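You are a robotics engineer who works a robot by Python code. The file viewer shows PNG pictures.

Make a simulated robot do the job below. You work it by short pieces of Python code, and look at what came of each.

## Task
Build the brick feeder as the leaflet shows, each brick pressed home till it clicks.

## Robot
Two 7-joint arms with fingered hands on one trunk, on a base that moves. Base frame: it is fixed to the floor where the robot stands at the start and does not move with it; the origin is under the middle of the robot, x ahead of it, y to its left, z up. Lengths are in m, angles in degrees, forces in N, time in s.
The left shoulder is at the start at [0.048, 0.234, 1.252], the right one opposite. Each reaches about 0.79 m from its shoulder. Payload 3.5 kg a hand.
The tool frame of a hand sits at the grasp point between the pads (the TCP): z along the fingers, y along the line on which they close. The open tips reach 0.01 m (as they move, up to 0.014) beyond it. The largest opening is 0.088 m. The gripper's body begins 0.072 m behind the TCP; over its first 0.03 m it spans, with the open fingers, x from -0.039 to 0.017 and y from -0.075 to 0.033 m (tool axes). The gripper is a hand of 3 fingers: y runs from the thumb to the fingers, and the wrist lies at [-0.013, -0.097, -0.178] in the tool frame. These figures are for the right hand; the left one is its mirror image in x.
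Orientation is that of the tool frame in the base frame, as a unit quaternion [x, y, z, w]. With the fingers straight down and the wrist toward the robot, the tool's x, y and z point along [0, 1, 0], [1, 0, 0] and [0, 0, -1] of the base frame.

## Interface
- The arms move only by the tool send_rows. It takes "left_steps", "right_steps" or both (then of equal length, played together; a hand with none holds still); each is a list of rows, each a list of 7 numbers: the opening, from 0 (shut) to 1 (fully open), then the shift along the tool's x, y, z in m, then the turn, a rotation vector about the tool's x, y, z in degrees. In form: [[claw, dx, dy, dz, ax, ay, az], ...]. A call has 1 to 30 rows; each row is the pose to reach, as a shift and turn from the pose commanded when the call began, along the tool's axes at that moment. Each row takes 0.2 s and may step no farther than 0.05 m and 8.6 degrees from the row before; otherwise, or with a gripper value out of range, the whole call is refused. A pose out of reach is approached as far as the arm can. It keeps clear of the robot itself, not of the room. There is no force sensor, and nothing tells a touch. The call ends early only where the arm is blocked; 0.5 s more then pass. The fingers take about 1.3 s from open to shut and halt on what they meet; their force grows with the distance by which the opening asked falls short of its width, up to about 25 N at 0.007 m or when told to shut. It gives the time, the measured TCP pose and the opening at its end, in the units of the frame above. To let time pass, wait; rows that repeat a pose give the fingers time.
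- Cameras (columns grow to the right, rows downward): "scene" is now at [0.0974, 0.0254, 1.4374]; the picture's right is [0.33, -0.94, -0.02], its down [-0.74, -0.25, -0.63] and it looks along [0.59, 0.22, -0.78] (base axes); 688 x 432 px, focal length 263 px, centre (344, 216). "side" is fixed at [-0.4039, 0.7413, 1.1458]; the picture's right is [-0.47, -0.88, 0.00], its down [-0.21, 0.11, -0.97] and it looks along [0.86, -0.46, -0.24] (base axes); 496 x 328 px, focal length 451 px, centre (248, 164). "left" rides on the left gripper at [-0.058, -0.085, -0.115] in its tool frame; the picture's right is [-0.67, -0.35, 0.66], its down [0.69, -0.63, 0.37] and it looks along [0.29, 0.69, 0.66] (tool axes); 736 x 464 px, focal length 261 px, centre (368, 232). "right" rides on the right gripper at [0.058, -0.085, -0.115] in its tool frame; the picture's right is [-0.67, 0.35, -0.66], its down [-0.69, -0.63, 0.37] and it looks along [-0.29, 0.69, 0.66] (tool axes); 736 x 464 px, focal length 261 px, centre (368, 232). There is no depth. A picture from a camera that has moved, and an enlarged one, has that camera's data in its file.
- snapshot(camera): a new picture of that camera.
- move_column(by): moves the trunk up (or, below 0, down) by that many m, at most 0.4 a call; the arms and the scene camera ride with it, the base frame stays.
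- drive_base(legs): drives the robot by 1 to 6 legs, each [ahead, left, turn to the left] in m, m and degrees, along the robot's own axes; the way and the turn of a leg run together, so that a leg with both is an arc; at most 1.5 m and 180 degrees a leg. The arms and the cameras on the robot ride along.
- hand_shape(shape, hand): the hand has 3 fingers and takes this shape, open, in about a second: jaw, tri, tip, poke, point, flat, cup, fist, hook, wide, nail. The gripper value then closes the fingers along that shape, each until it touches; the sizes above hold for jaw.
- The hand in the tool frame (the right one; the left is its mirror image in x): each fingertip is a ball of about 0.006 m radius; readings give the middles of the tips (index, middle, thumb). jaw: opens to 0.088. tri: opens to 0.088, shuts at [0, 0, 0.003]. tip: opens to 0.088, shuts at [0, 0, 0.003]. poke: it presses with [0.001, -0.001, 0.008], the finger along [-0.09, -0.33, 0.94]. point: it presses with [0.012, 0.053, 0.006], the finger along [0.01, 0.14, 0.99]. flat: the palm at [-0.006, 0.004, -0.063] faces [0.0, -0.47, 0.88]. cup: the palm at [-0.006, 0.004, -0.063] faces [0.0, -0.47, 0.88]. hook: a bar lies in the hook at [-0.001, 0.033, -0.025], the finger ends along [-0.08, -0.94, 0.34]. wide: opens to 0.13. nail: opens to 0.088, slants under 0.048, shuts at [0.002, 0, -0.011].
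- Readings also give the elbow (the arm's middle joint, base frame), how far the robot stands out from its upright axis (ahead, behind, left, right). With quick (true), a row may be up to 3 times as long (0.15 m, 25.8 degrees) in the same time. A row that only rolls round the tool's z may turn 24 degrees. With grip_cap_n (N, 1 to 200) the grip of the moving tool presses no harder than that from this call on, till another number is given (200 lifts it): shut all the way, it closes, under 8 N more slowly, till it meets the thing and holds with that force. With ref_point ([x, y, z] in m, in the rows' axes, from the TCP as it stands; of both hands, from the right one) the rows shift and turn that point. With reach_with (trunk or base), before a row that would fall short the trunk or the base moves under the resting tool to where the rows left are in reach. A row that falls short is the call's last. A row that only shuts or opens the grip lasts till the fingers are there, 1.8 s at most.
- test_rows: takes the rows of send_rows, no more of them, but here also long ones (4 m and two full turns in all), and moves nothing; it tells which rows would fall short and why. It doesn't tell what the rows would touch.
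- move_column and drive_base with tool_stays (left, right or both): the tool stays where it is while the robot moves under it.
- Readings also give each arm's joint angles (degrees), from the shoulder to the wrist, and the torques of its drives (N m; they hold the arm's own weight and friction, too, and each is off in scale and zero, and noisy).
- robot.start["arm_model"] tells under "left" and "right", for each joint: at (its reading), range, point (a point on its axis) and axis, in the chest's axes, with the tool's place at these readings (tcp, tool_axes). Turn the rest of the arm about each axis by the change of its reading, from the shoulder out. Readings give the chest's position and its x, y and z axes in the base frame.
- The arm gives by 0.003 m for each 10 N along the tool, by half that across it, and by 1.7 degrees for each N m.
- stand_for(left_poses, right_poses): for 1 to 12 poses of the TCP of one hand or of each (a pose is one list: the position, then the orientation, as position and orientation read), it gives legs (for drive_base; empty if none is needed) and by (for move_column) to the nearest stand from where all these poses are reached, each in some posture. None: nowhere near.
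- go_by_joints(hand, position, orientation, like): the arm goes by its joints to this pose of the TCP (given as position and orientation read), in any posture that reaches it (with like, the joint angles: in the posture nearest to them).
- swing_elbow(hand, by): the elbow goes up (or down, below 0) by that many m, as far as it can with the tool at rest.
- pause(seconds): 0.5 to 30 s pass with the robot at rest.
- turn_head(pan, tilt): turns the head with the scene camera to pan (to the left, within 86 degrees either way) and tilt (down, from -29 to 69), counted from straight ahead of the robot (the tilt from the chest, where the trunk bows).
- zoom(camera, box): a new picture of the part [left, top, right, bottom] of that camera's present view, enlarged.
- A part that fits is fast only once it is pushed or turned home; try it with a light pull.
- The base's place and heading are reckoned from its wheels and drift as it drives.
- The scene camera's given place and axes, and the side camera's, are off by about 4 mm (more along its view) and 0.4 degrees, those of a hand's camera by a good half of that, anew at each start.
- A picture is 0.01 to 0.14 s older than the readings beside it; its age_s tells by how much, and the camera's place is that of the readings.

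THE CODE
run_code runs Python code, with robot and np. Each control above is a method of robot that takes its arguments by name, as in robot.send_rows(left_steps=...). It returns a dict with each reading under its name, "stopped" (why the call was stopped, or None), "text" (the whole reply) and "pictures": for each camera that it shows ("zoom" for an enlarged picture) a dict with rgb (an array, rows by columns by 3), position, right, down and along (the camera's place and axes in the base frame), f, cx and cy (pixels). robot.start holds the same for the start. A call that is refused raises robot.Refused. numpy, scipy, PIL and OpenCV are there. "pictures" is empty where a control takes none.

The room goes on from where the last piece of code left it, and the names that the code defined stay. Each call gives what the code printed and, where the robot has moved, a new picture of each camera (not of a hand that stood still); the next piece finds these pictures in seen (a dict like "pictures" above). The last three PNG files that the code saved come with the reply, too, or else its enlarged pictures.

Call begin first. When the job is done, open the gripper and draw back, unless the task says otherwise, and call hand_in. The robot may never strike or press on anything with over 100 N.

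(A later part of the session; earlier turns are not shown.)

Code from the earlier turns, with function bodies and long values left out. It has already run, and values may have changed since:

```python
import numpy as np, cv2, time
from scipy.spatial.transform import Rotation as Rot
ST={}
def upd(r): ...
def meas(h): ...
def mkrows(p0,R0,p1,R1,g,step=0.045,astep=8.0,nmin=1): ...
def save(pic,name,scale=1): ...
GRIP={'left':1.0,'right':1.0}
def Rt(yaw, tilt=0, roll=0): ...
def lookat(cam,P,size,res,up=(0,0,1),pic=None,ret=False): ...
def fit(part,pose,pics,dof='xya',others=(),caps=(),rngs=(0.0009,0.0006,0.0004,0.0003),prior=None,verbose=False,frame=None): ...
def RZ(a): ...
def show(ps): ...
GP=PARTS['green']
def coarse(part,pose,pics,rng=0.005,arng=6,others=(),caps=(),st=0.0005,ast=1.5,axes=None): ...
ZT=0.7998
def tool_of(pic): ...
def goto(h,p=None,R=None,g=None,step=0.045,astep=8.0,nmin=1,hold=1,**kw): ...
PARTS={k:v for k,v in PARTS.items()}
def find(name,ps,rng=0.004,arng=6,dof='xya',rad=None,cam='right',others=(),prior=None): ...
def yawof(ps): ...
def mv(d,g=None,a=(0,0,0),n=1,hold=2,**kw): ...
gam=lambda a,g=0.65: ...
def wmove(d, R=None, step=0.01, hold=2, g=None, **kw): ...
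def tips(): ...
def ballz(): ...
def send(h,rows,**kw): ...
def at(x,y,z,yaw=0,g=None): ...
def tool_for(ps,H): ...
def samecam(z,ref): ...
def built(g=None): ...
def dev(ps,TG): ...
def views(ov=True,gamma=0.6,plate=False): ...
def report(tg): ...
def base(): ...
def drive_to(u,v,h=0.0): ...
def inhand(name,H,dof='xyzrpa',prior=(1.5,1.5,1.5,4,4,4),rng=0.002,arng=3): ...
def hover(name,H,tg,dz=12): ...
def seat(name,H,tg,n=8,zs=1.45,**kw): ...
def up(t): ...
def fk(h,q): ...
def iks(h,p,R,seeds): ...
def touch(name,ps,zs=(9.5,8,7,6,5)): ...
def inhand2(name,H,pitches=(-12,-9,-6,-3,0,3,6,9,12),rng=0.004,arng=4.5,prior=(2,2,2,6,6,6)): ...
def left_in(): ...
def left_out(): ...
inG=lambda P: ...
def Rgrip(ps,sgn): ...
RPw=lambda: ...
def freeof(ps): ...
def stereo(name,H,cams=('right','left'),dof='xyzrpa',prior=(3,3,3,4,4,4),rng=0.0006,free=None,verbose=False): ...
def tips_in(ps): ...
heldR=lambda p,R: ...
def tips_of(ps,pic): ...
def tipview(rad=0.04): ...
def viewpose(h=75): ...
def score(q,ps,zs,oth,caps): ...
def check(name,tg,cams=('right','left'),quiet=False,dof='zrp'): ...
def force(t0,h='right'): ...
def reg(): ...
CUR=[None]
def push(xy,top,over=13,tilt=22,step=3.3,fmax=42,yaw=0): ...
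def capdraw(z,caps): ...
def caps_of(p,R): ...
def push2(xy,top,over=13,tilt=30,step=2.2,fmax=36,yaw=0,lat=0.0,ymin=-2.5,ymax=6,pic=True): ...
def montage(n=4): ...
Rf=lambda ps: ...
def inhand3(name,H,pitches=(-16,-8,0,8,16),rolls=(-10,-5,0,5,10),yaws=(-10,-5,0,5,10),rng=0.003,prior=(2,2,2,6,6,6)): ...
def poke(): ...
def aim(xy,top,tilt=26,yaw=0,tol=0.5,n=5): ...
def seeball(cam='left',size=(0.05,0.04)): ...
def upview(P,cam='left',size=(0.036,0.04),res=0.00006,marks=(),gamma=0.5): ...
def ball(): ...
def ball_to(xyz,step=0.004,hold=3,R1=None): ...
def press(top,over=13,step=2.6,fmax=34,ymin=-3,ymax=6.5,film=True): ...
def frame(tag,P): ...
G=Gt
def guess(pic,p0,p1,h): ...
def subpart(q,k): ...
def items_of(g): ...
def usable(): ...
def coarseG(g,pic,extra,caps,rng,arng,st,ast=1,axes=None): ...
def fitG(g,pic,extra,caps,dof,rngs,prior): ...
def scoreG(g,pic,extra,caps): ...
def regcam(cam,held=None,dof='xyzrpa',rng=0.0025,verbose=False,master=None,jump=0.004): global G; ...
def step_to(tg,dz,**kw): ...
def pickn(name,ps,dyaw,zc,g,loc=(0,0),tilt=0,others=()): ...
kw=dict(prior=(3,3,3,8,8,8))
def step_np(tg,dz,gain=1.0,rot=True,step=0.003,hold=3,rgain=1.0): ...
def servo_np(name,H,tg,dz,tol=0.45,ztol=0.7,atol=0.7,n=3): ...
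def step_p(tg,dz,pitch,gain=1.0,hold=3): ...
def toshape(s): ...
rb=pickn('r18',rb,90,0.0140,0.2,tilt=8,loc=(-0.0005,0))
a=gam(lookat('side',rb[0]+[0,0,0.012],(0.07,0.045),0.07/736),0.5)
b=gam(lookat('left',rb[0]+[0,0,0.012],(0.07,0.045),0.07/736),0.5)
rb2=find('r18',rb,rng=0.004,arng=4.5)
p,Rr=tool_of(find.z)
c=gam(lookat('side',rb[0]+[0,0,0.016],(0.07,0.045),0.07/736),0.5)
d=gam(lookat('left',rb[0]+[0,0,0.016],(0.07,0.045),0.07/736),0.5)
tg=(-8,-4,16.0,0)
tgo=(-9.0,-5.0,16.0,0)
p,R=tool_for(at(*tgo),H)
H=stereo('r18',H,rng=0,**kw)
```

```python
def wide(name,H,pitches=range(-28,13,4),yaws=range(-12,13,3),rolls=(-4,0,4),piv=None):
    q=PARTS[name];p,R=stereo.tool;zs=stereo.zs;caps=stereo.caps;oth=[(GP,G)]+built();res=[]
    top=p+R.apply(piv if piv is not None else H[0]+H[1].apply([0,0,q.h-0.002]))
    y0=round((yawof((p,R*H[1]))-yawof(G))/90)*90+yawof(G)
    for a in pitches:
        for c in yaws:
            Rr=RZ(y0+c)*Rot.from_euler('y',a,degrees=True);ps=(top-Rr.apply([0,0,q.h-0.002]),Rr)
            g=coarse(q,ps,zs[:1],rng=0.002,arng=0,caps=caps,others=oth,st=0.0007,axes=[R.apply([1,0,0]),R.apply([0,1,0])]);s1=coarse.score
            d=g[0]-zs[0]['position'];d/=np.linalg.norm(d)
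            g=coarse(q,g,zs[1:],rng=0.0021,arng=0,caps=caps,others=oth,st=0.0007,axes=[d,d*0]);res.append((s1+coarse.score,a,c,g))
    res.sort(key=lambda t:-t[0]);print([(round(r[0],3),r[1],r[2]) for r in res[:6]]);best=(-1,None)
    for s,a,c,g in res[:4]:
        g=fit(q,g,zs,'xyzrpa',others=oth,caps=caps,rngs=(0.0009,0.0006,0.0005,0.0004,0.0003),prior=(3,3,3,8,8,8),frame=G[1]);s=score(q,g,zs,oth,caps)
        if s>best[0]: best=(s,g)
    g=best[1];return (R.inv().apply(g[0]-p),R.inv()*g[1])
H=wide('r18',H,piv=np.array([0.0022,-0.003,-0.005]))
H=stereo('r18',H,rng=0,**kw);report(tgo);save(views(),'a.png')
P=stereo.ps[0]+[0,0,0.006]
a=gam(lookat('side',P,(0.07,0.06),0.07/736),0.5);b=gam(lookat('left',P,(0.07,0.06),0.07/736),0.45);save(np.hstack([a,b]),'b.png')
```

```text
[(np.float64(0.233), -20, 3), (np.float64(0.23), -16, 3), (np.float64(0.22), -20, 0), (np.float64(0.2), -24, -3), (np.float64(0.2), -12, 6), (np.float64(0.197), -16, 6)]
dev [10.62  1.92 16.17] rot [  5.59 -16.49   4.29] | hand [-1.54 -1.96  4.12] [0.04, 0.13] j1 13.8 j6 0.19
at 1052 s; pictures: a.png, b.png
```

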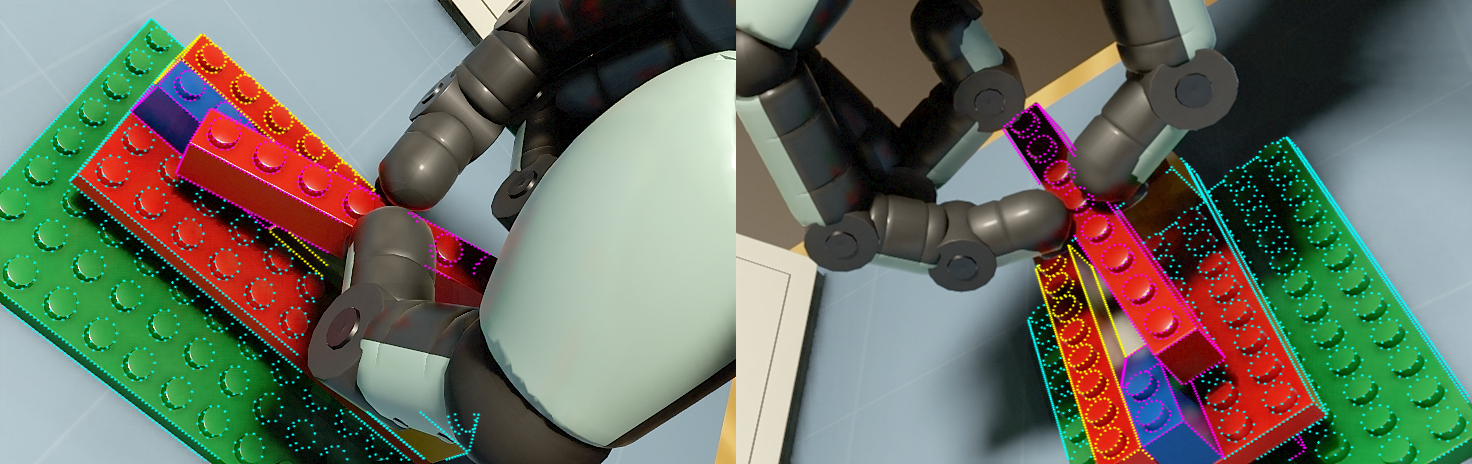

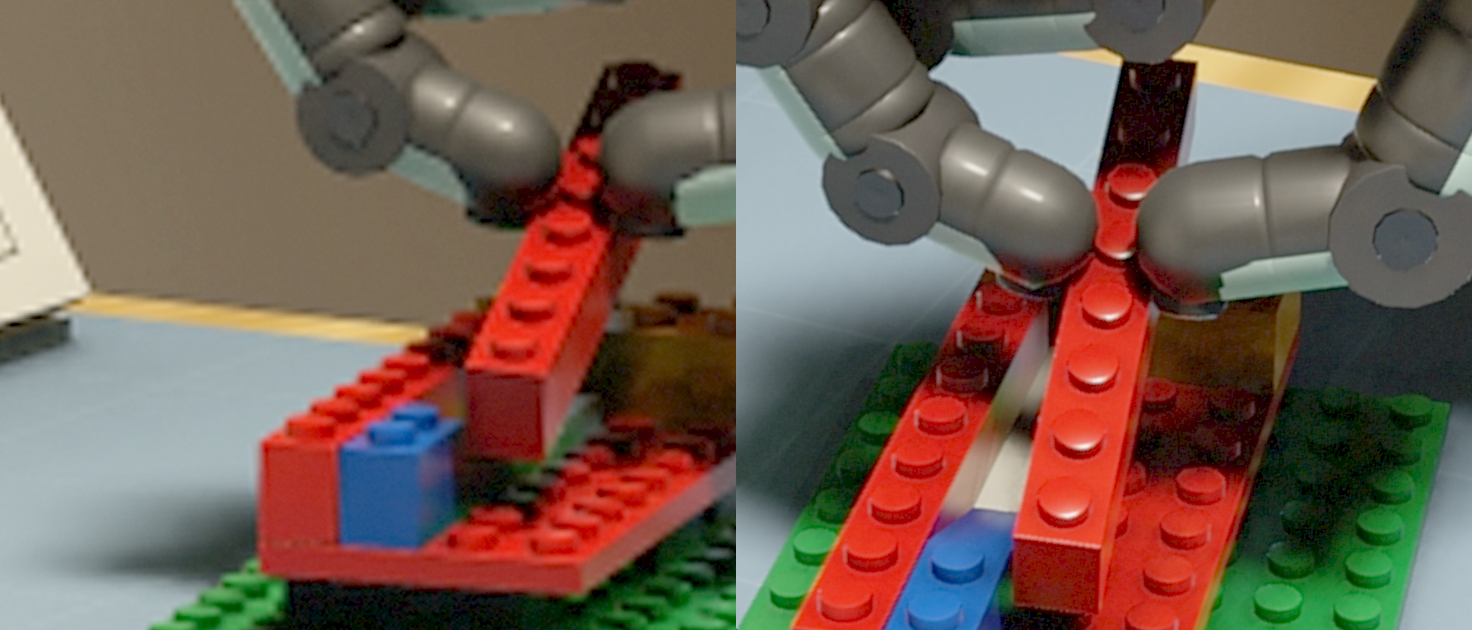

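```python
def eul(tg):
    TG=at(*tg);return (TG[1].inv()*stereo.ps[1]).as_euler('ZYX',degrees=True)
def rep(tg,lx=-28):
    y,pt,r=eul(tg);ps=stereo.ps;c=inG(ps[0]);e0=inG(ps[0]+ps[1].apply([lx*.001,0,0]));e1=inG(ps[0]+ps[1].apply([-lx*.001,0,0]))
    print('mid',np.round(c-tg[:3],2),'left',np.round(e0-[tg[0]+lx,tg[1],tg[2]],2),'right',np.round(e1-[tg[0]-lx,tg[1],tg[2]],2),'ypr %.1f %.1f %.1f'%(y,pt,r),'hand',np.round(stereo.tool[1].inv().apply(ps[0]-stereo.tool[0])*1000,1),stereo.q,'j1 %.1f'%ST['right_joint torques'][0])
    return e0-[tg[0]+lx,tg[1],tg[2]],(y,pt,r)
def step_e(tg,left,pitch=None,gain=1.0,lx=-28,hold=3,hp=1.0,rr=1.0,step=0.003):
    # put the left stud seat at offset `left` with yaw and roll 0; hp: share of the pitch change made by the hand
    y,pt,r=eul(tg);pitch=pt if pitch is None else pitch;p,R=stereo.tool;ps=stereo.ps;TG=at(*tg);q=PARTS[stereo.name]
    Rn=TG[1]*Rot.from_euler('ZYX',[0 if abs(y)>0.35 else y,pitch,r*(1-rr) if abs(r)>1.2 else r],degrees=True)
    e0=ps[0]+ps[1].apply([lx*.001,0,0]);E=at(tg[0]+lx+left[0],tg[1]+left[1],tg[2]+left[2])[0];E=e0+(E-e0)*gain
    pn=E-Rn.apply([lx*.001,0,0])
    piv=np.array([0.0022,-0.003,-0.005]);pl=ps[1].inv().apply(p+R.apply(piv)-ps[0])
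    Rh=TG[1]*Rot.from_euler('ZYX',[0 if abs(y)>0.35 else y,pt+(pitch-pt)*hp,r*(1-rr) if abs(r)>1.2 else r],degrees=True)*ps[1].inv()*R
    p1=pn+Rn.apply(pl)-Rh.apply(piv)
    rows=mkrows(p,R,p1,Rh,GRIP['right'],step,1.6);return send('right',rows+[rows[-1]]*hold)
stereo.name='r18'
def track(name):
    global H
    H=stereo(name,H,**kw)
    if stereo.q[0]>0.1 or stereo.q[1]>0.19:
        y,pt,r=eul(tg);H=wide(name,H,pitches=np.round(pt)+np.arange(-9,10,3),yaws=np.round(y)+np.arange(-6,7,2));H=stereo(name,H,rng=0,**kw)
rep(tg);step_e(tg,(-0.3,-1.3,12.5));track('r18');rep(tg);tips();save(views(),'a.png')
```

```text
mid [ 9.62  0.92 16.17] left [10.85 -0.75  8.14] right [ 8.39  2.59 24.2 ] ypr 3.6 -16.7 5.1 hand [-1.5 -2.   4.1] [0.04, 0.13] j1 13.8
mid [-0.74 -0.78 20.99] left [ 0.62 -0.78 12.37] right [-2.1  -0.77 29.6 ] ypr 0.0 -17.9 0.2 hand [-1.8 -1.7  4.5] [0.07, 0.08] j1 13.9
1053.3 0.0026 [[0.0028, 0.0058, -0.0103], [-0.009, -0.0011, -0.0466], [0.0027, -0.0106, -0.0114]]
at 1053 s; pictures: scene, right, side, a.png
```

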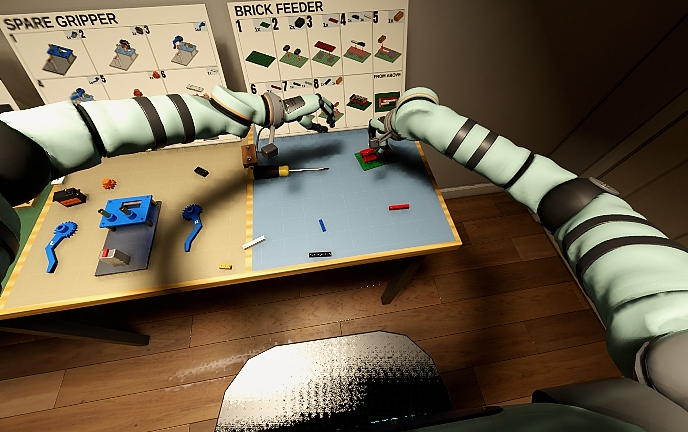

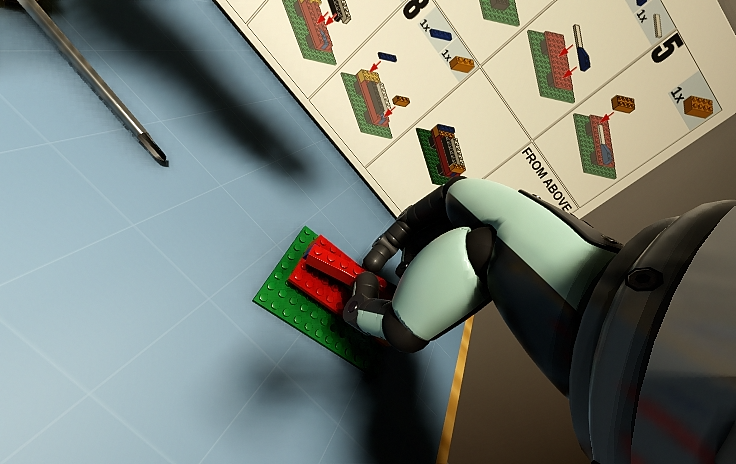

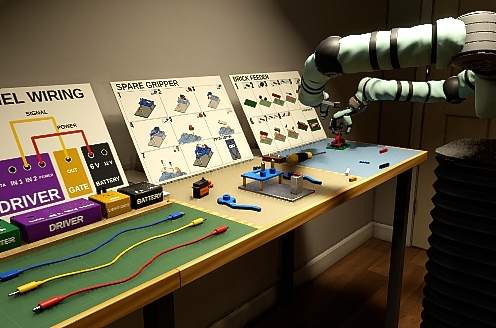

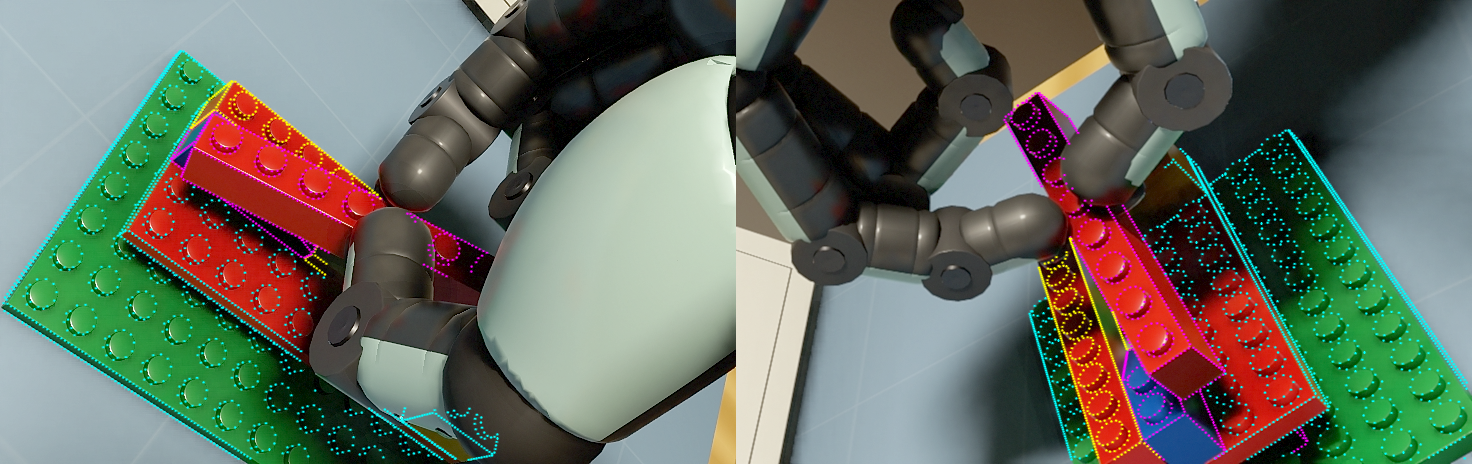

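```python
step_e(tg,(0,-0.9,6.5));track('r18');rep(tg)
step_e(tg,(0,-0.35,3.4));track('r18');e,_=rep(tg)
if np.hypot(e[0],e[1]+0.2)>0.5: step_e(tg,(0,-0.25,3.2),gain=0.8);track('r18');e,_=rep(tg)
tips();save(views(),'a.png')
```

```text
mid [-3.18 -0.73 14.73] left [-1.89 -0.81  6.32] right [-4.48 -0.66 23.14] ypr 0.2 -17.5 0.0 hand [-1.8 -1.9  4.2] [0.05, 0.08] j1 13.8
mid [-0.54  0.23 11.69] left [0.82 0.23 3.07] right [-1.9   0.24 20.31] ypr 0.0 -17.9 0.5 hand [-1.8 -1.7  4.4] [0.04, 0.08] j1 13.8
mid [-2.14 -0.32 12.01] left [-0.82 -0.38  3.51] right [-3.46 -0.26 20.51] ypr 0.1 -17.7 0.1 hand [-1.8 -1.9  4.2] [0.04, 0.07] j1 13.8
1056.4 0.0026 [[0.0028, 0.0058, -0.0103], [-0.009, -0.0011, -0.0466], [0.0027, -0.0106, -0.0114]]
at 1056 s; pictures: scene, right, side, a.png
```

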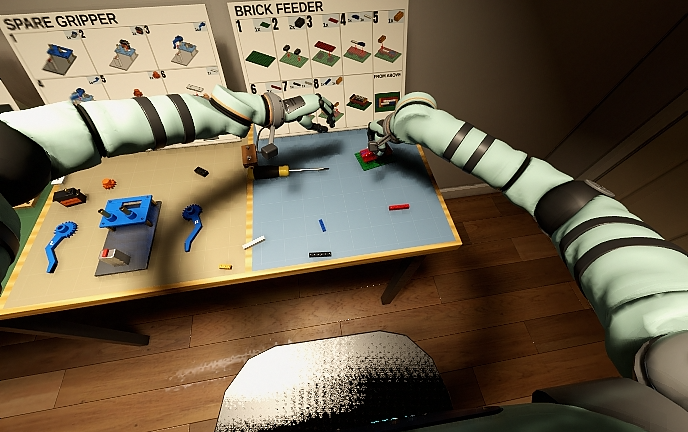

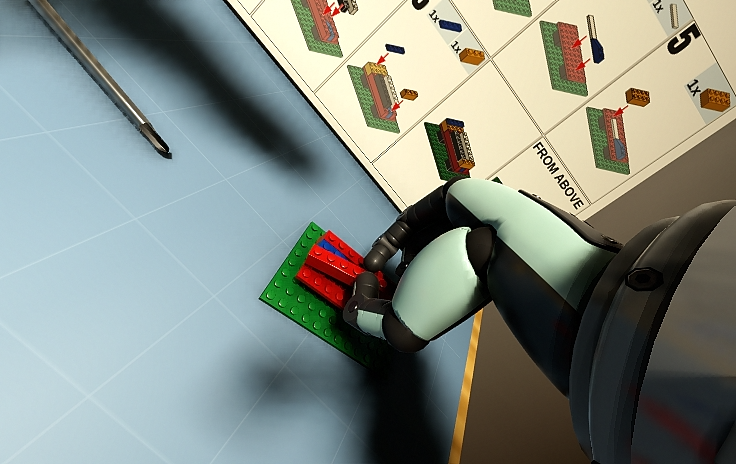

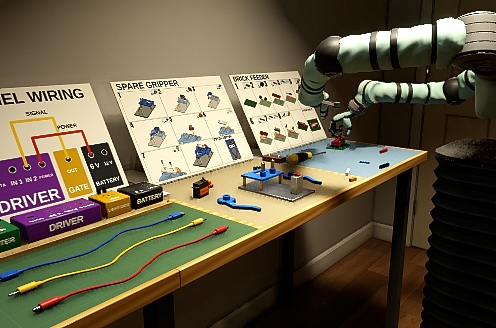

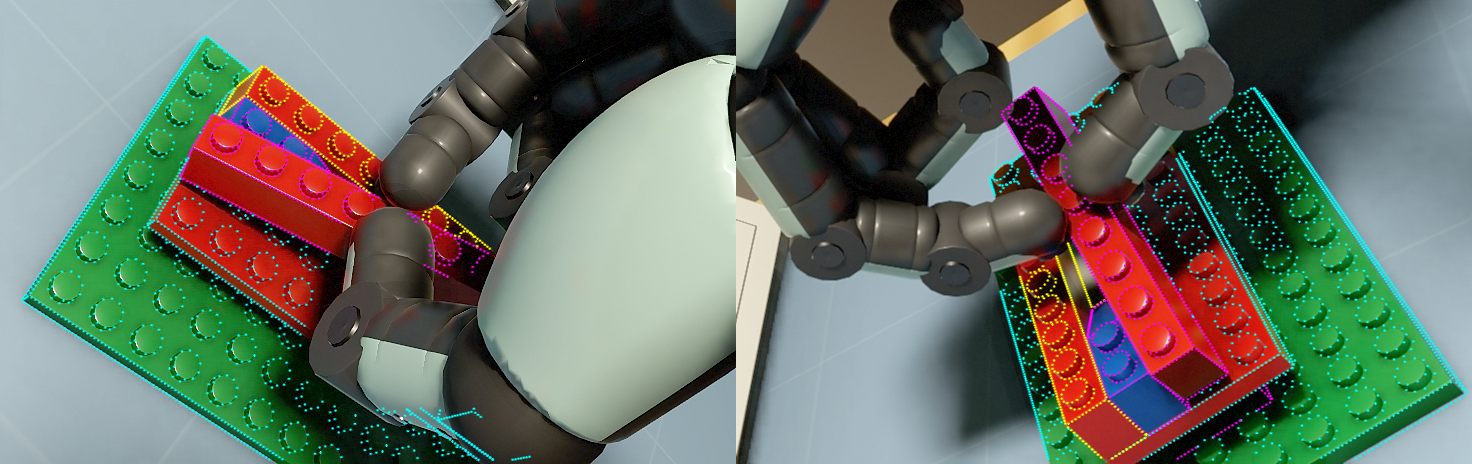

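```python
step_e(tg,(-0.1,-0.15,1.7),pitch=-15.5,hp=1.0,gain=0.9);track('r18');rep(tg)
step_e(tg,(-0.05,-0.1,1.3),pitch=-12,hp=0.7,gain=0.85);track('r18');rep(tg)
tips();save(views(),'a.png')
```

```text
mid [-0.55 -0.37  9.71] left [ 0.5  -0.2   2.12] right [-1.6  -0.54 17.3 ] ypr -0.4 -15.7 0.1 hand [-1.7 -1.9  4.2] [0.05, 0.08] j1 13.8
mid [-0.39 -0.63  7.08] left [ 0.12 -0.7   1.77] right [-0.9  -0.55 12.38] ypr 0.2 -10.9 -0.3 hand [-1.3 -2.1  3.9] [0.05, 0.09] j1 14.0
1058.6 0.0026 [[0.0028, 0.0058, -0.0103], [-0.009, -0.0011, -0.0466], [0.0027, -0.0106, -0.0114]]
at 1059 s; pictures: scene, right, side, a.png
```

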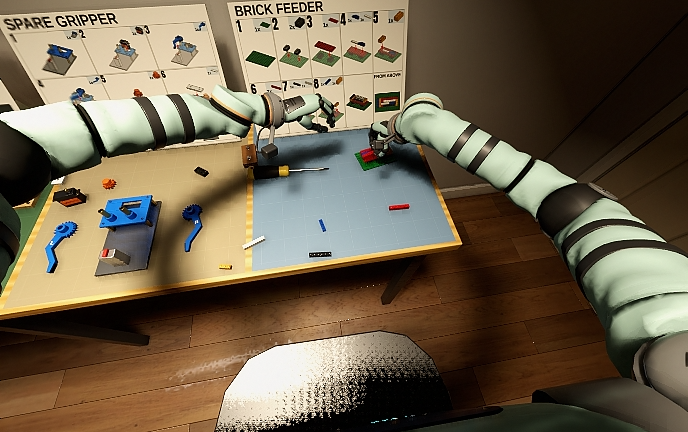

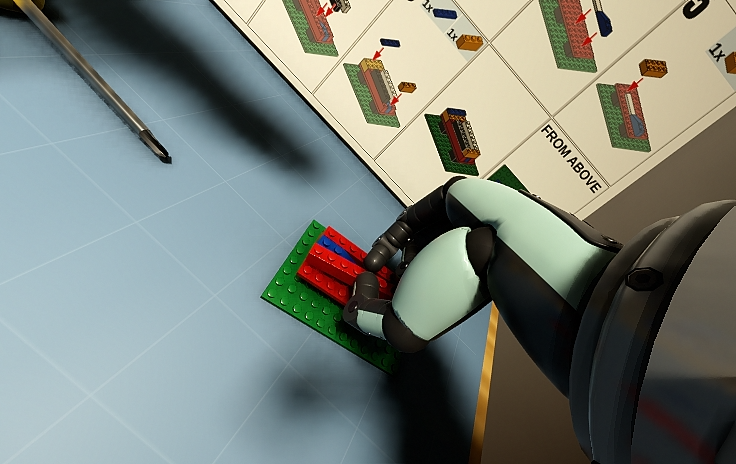

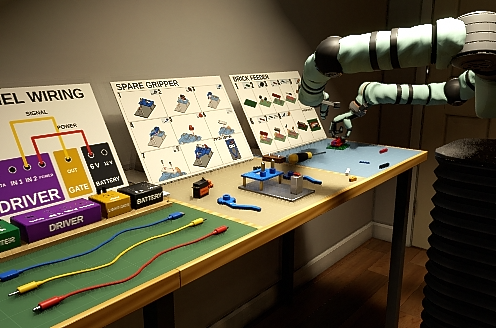

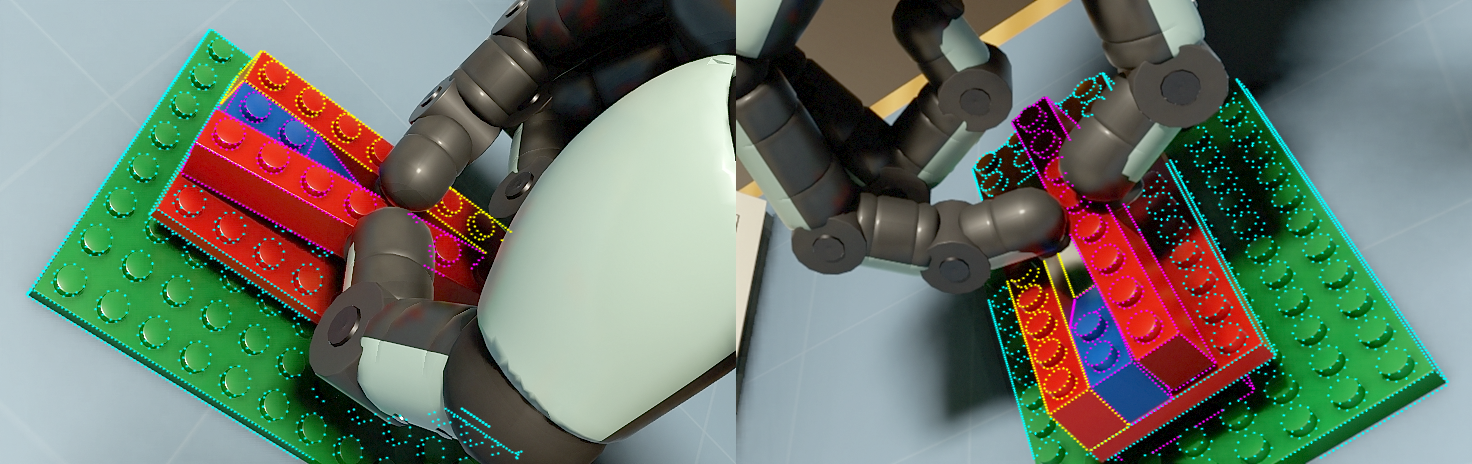

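```python
step_e(tg,(-0.1,0.0,1.35),pitch=-9.5,hp=0.7,gain=1.0);track('r18');e,(y,pt,r)=rep(tg)
if abs(e[1])>0.35 or abs(e[0])>0.5: step_e(tg,(-0.1,0.0,1.35),pitch=pt,gain=0.9);track('r18');e,(y,pt,r)=rep(tg)
if abs(e[1])<0.5 and e[0]<0.5: step_e(tg,(-0.1,0.0,1.3),pitch=-5.5,hp=0.5,gain=0.9);track('r18');e,(y,pt,r)=rep(tg)
tips();save(views(),'a.png')
P=at(-8,4,27)[0];save(np.hstack([gam(lookat('side',P,(0.06,0.045),0.06/736),0.5),gam(lookat('left',P,(0.06,0.045),0.06/736),0.45)]),'b.png')
```

```text
mid [-0.19 -0.19  6.33] left [ 0.22 -0.24  1.56] right [-0.6  -0.14 11.11] ypr 0.1 -9.8 0.2 hand [-1.3 -2.   4. ] [0.05, 0.08] j1 13.6
mid [-0.4  -0.74  3.56] left [-0.35 -1.37  1.85] right [-0.46 -0.12  5.28] ypr 1.3 -3.5 -1.3 hand [-0.4 -2.4  3.9] [0.08, 0.13] j1 13.6
1060.6 0.0025 [[0.0028, 0.0058, -0.0103], [-0.009, -0.0011, -0.0466], [0.0027, -0.0106, -0.0114]]
at 1061 s; pictures: scene, right, side, a.png, b.png
```

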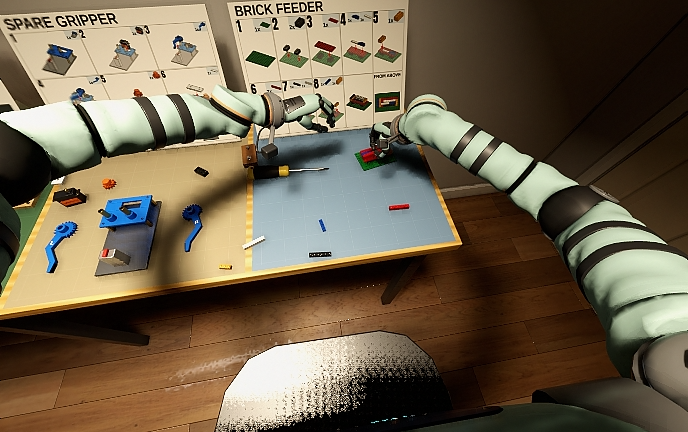

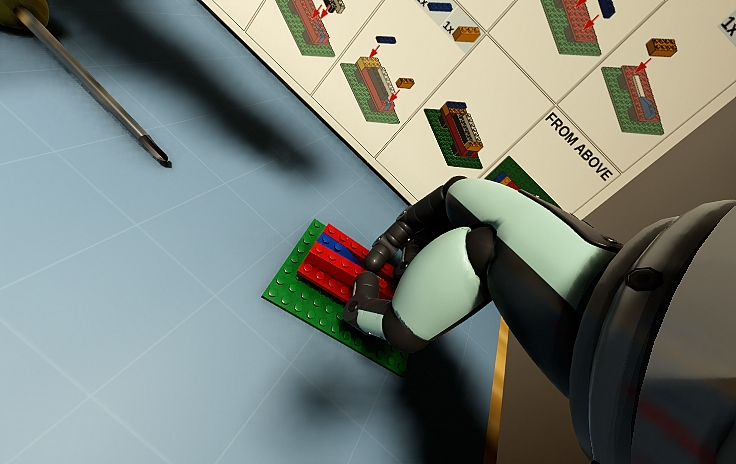

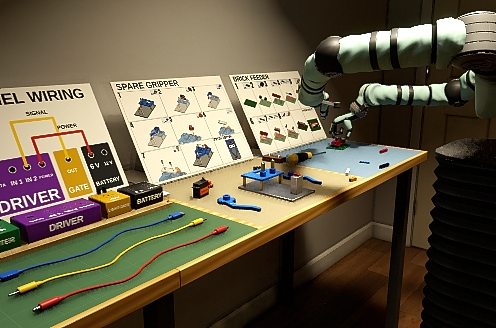

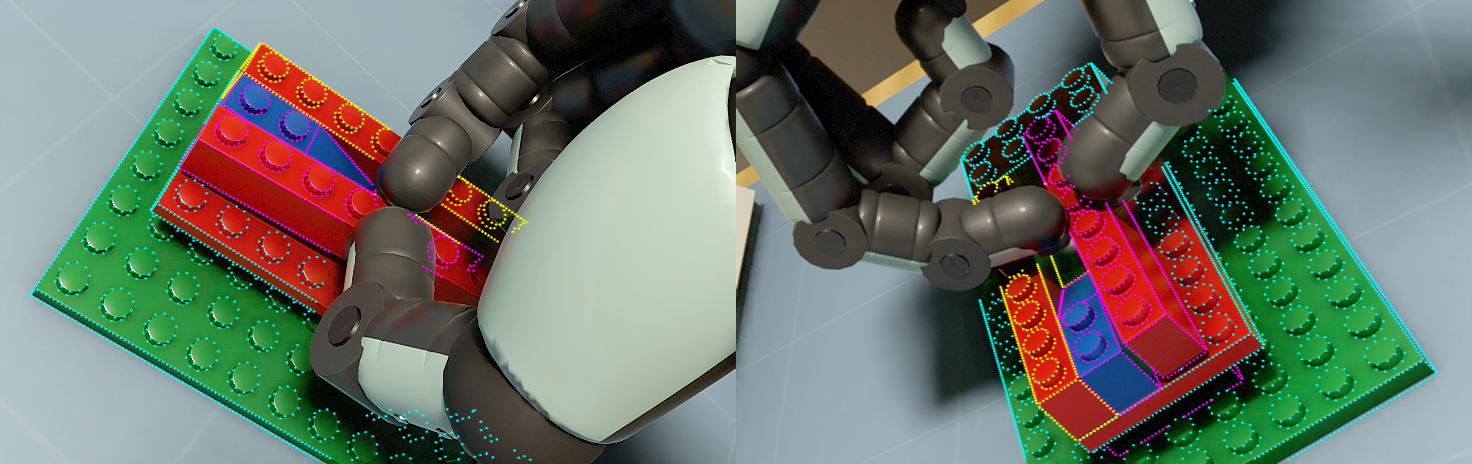

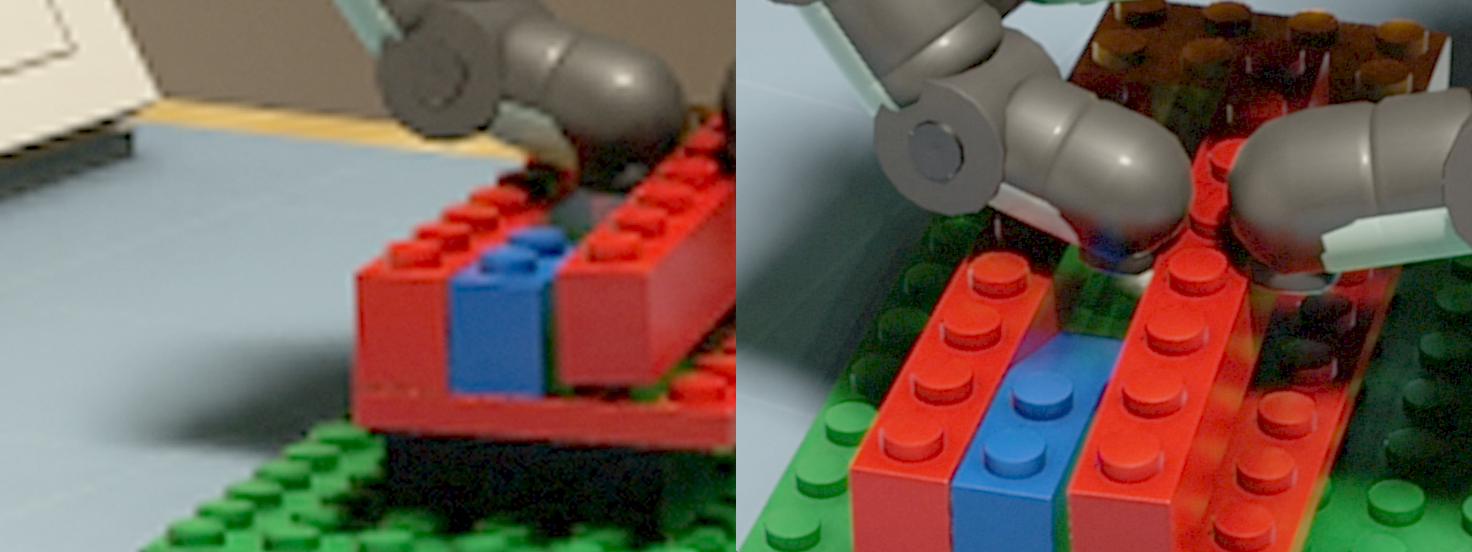

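```python
step_e(tg,(-0.1,0.0,1.6),pitch=-3.3,hp=1.0,gain=1.0);track('r18');e,(y,pt,r)=rep(tg)
for i in range(2):
    if abs(e[1])>0.35 or abs(e[0])>0.5 or abs(y)>0.6: step_e(tg,(-0.05,0.0,1.45),pitch=pt,gain=0.85);track('r18');e,(y,pt,r)=rep(tg)
tips();save(views(),'a.png')
```

```text
mid [-0.35  0.31  3.73] left [-0.26 -0.    1.46] right [-0.45  0.63  6.  ] ypr 0.7 -4.6 -0.2 hand [-0.7 -2.5  3.9] [0.08, 0.12] j1 13.5
mid [-0.4   0.33  3.75] left [-0.3   0.04  1.47] right [-0.49  0.62  6.04] ypr 0.6 -4.7 -0.1 hand [-0.8 -2.3  4.1] [0.07, 0.15] j1 13.5
mid [ 0.3 -0.   4.3] left [0.42 0.2  1.67] right [ 0.17 -0.2   6.93] ypr -0.4 -5.4 -0.1 hand [-1.2 -2.4  3.8] [0.04, 0.07] j1 13.7
1063.5 0.0025 [[0.0028, 0.0058, -0.0103], [-0.009, -0.0011, -0.0466], [0.0027, -0.0106, -0.0114]]
at 1064 s; pictures: scene, side, a.png
```

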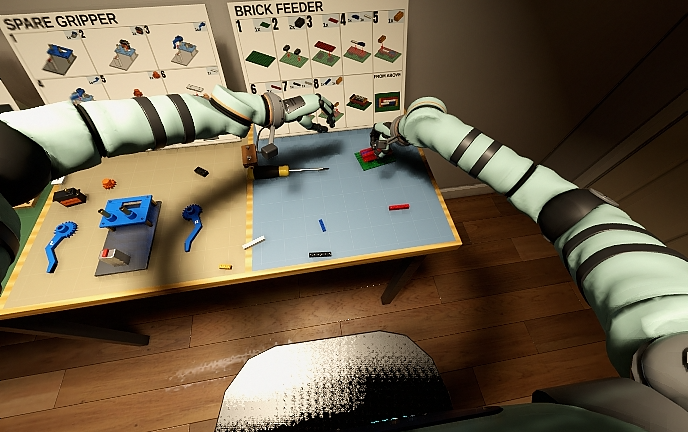

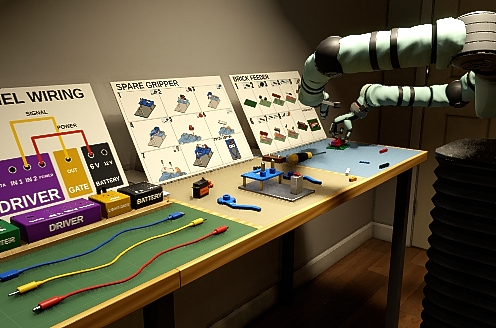

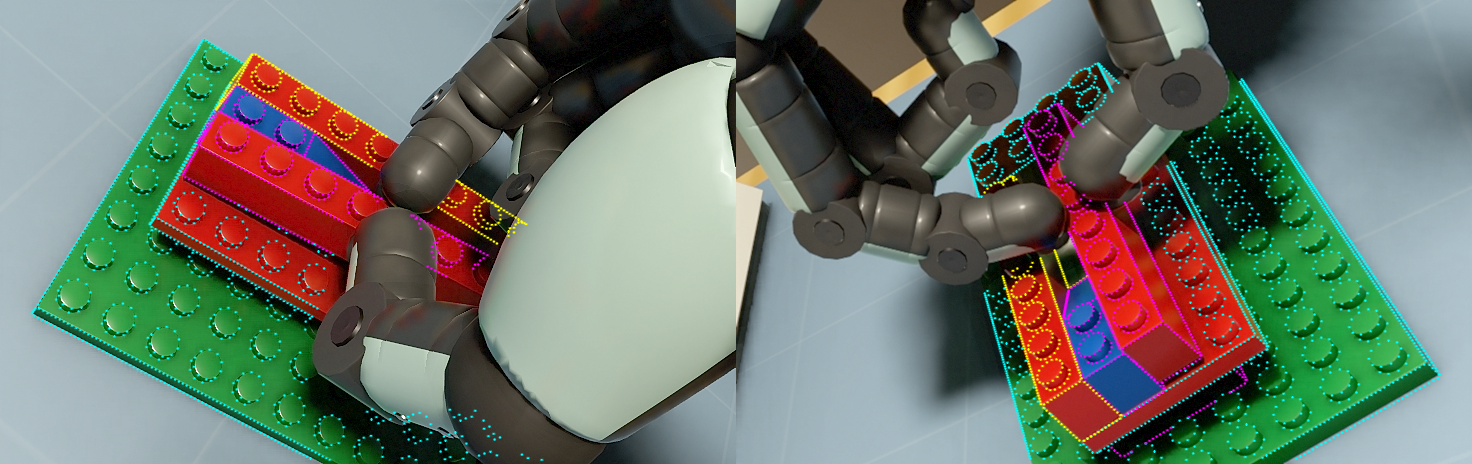

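```python
step_e(tg,(0.0,0.05,1.4),pitch=-2.6,hp=1.0,gain=0.8);track('r18');e,(y,pt,r)=rep(tg)
if abs(e[1])>0.45 or abs(y)>0.7: step_e(tg,(0.0,0.05,1.4),pitch=pt,gain=0.8);track('r18');e,(y,pt,r)=rep(tg)
step_e(tg,(0.0,0.05,1.35),pitch=-0.2,hp=1.0,gain=0.8);track('r18');e,(y,pt,r)=rep(tg)
tips();save(views(),'a.png')
P=at(-8,4,27)[0];save(np.hstack([gam(lookat('side',P,(0.06,0.045),0.06/736),0.5),gam(lookat('left',P,(0.06,0.045),0.06/736),0.45)]),'b.png')
```

```text
mid [-0.17  0.18  2.98] left [-0.13  0.14  1.47] right [-0.21  0.21  4.49] ypr 0.1 -3.1 0.0 hand [-1.  -2.4  3.8] [0.04, 0.1] j1 13.4
mid [-0.08 -0.16  1.39] left [-0.08  0.08  1.37] right [-0.08 -0.39  1.42] ypr -0.5 -0.1 0.8 hand [-1.1 -2.3  3.8] [0.05, 0.11] j1 12.5
1065.7 0.003 [[0.0028, 0.0058, -0.0103], [-0.009, -0.0011, -0.0466], [0.0027, -0.0106, -0.0114]]
at 1066 s; pictures: scene, right, side, a.png, b.png
```

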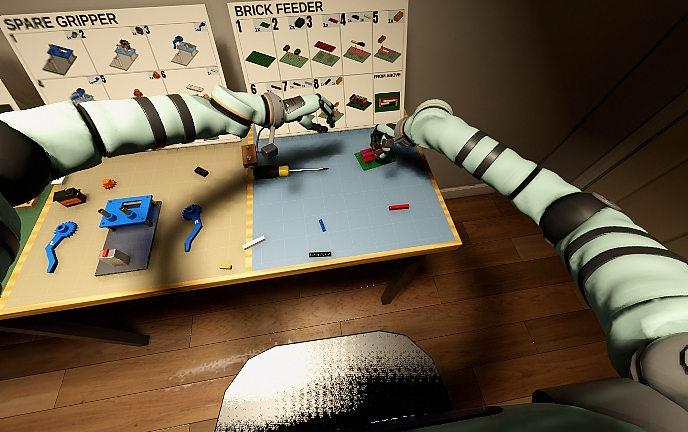

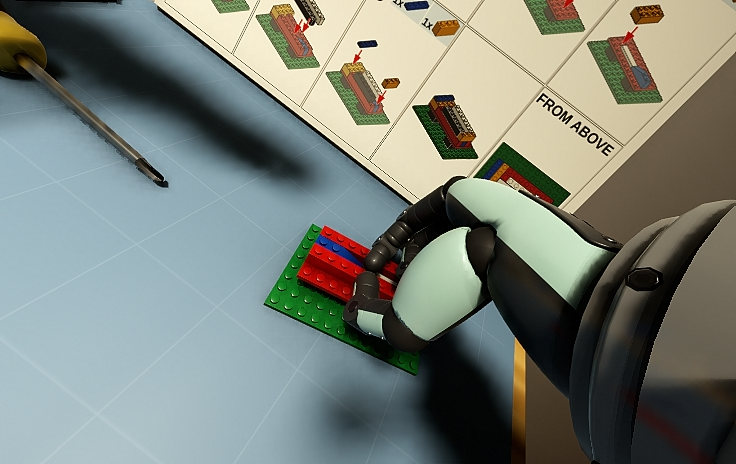

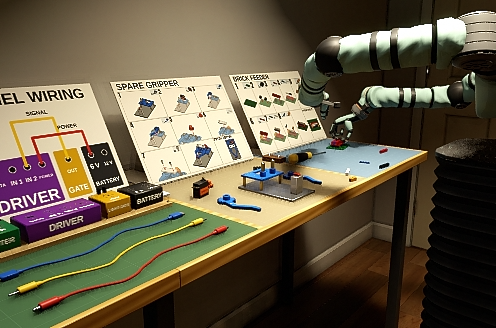

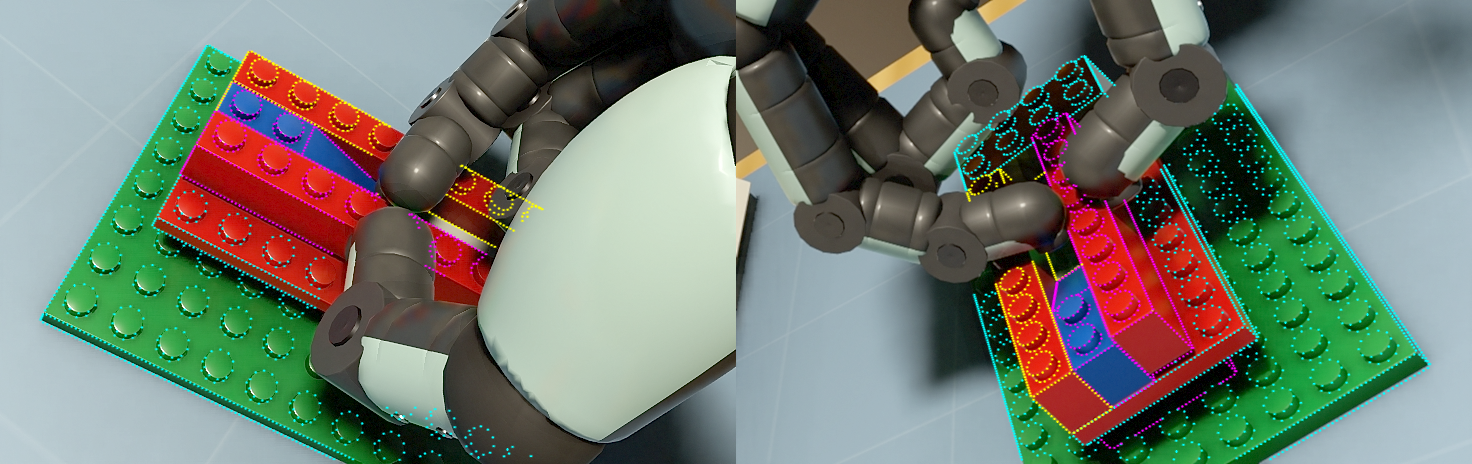

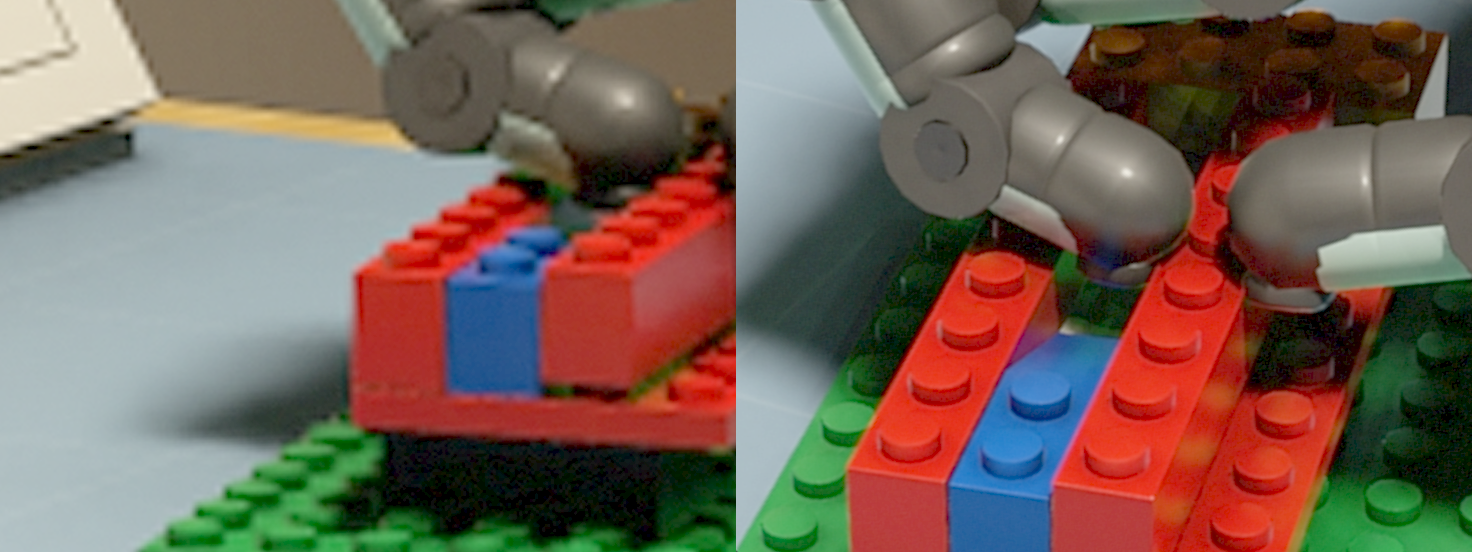

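```python
mv([0,0,0],g=0.085,hold=2);tips()
wmove([0,0,5],step=0.0015,hold=0);wmove([0,0,40],step=0.01,hold=1)
poke();CUR[0]=lambda p,R:(PARTS['r18'],at(-8,-4,16.8,0))
viewpose(70);reg();stereo('r18',H,free=up(tg));report(tg);save(views(),'a.png')
```

```text
1066.9 0.0058 [[0.0031, 0.0082, -0.0095], [-0.009, -0.0011, -0.0466], [0.0019, -0.0111, -0.012]]
dev [-0.01 -0.02  1.38] rot [ 5.09 -0.18 -0.04] | hand [ 60.92 -11.55  50.06] [0.07, 0.12] j1 13.1 j6 0.22
at 1075 s; pictures: scene, right, side, a.png
```

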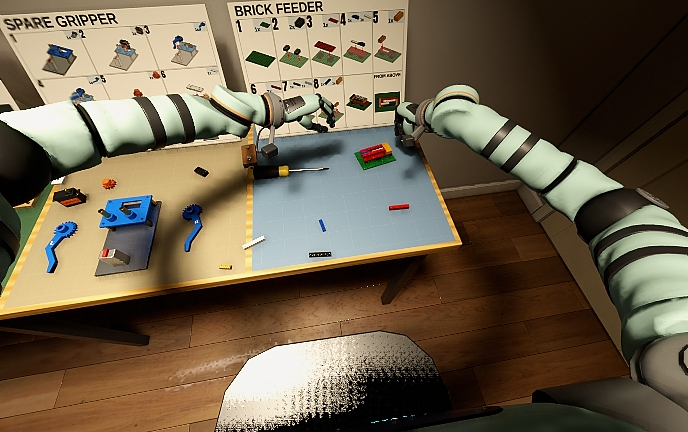

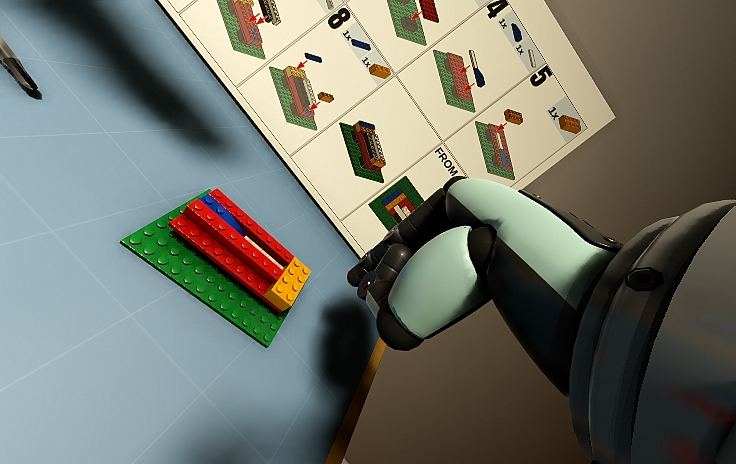

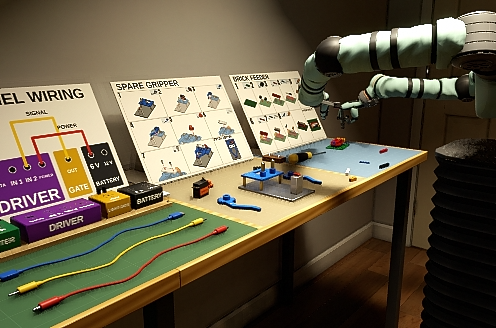

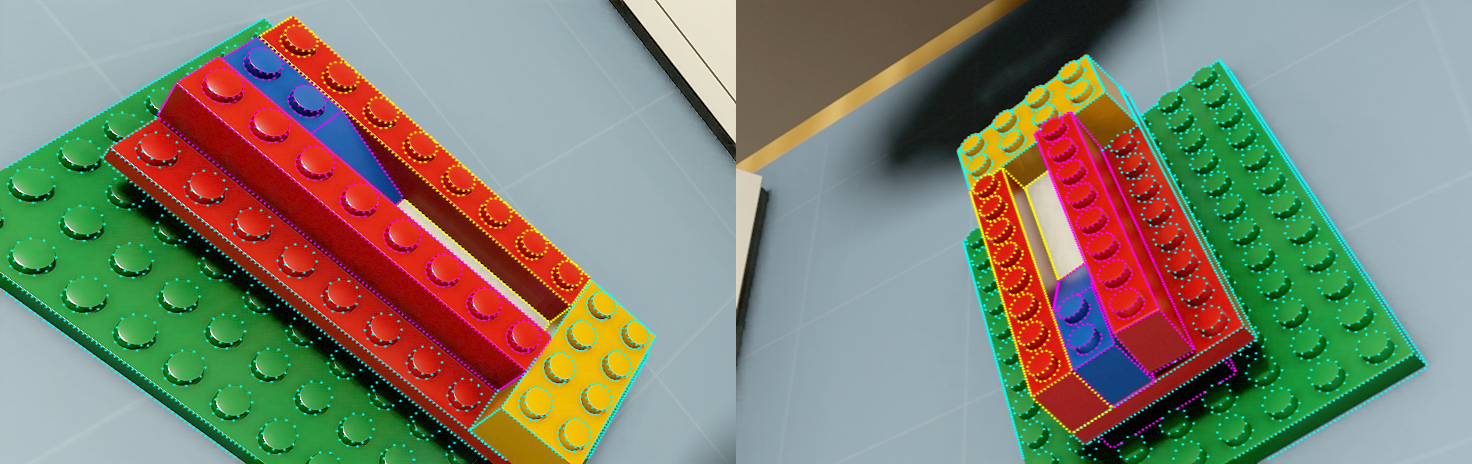

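```python
u0,v0,h0=base();r=upd(robot.drive_base(legs=[[float(0.15-u0),float(-0.48-v0),0]],tool_stays='both'));print(r['stopped'],base())
TOP=16+9.6+1.4+1.5
goto('right',at(-24,-4,52)[0],Rt(yawof(G)+90+85,26),hold=2)
aim((-24,-3.8),TOP,yaw=85,tol=0.45);b=ball();a=upview(at(b[0],-4,b[2]-5)[0],marks=[(at(*b)[0],0.006),(at(b[0],-4,b[2])[0],0)]);save(a,'a.png');print(ST['right_joint angles'])
```

```text
None (np.float64(0.1499896571083964), np.float64(-0.48314750621368796), -0.3500000000000014)
aim [-24.1  -4.1  37.7]
[56.9, 33.1, -40.1, 53.7, 145.4, -91.6, -62.7]
at 1082 s; pictures: scene, right, side, a.png
```

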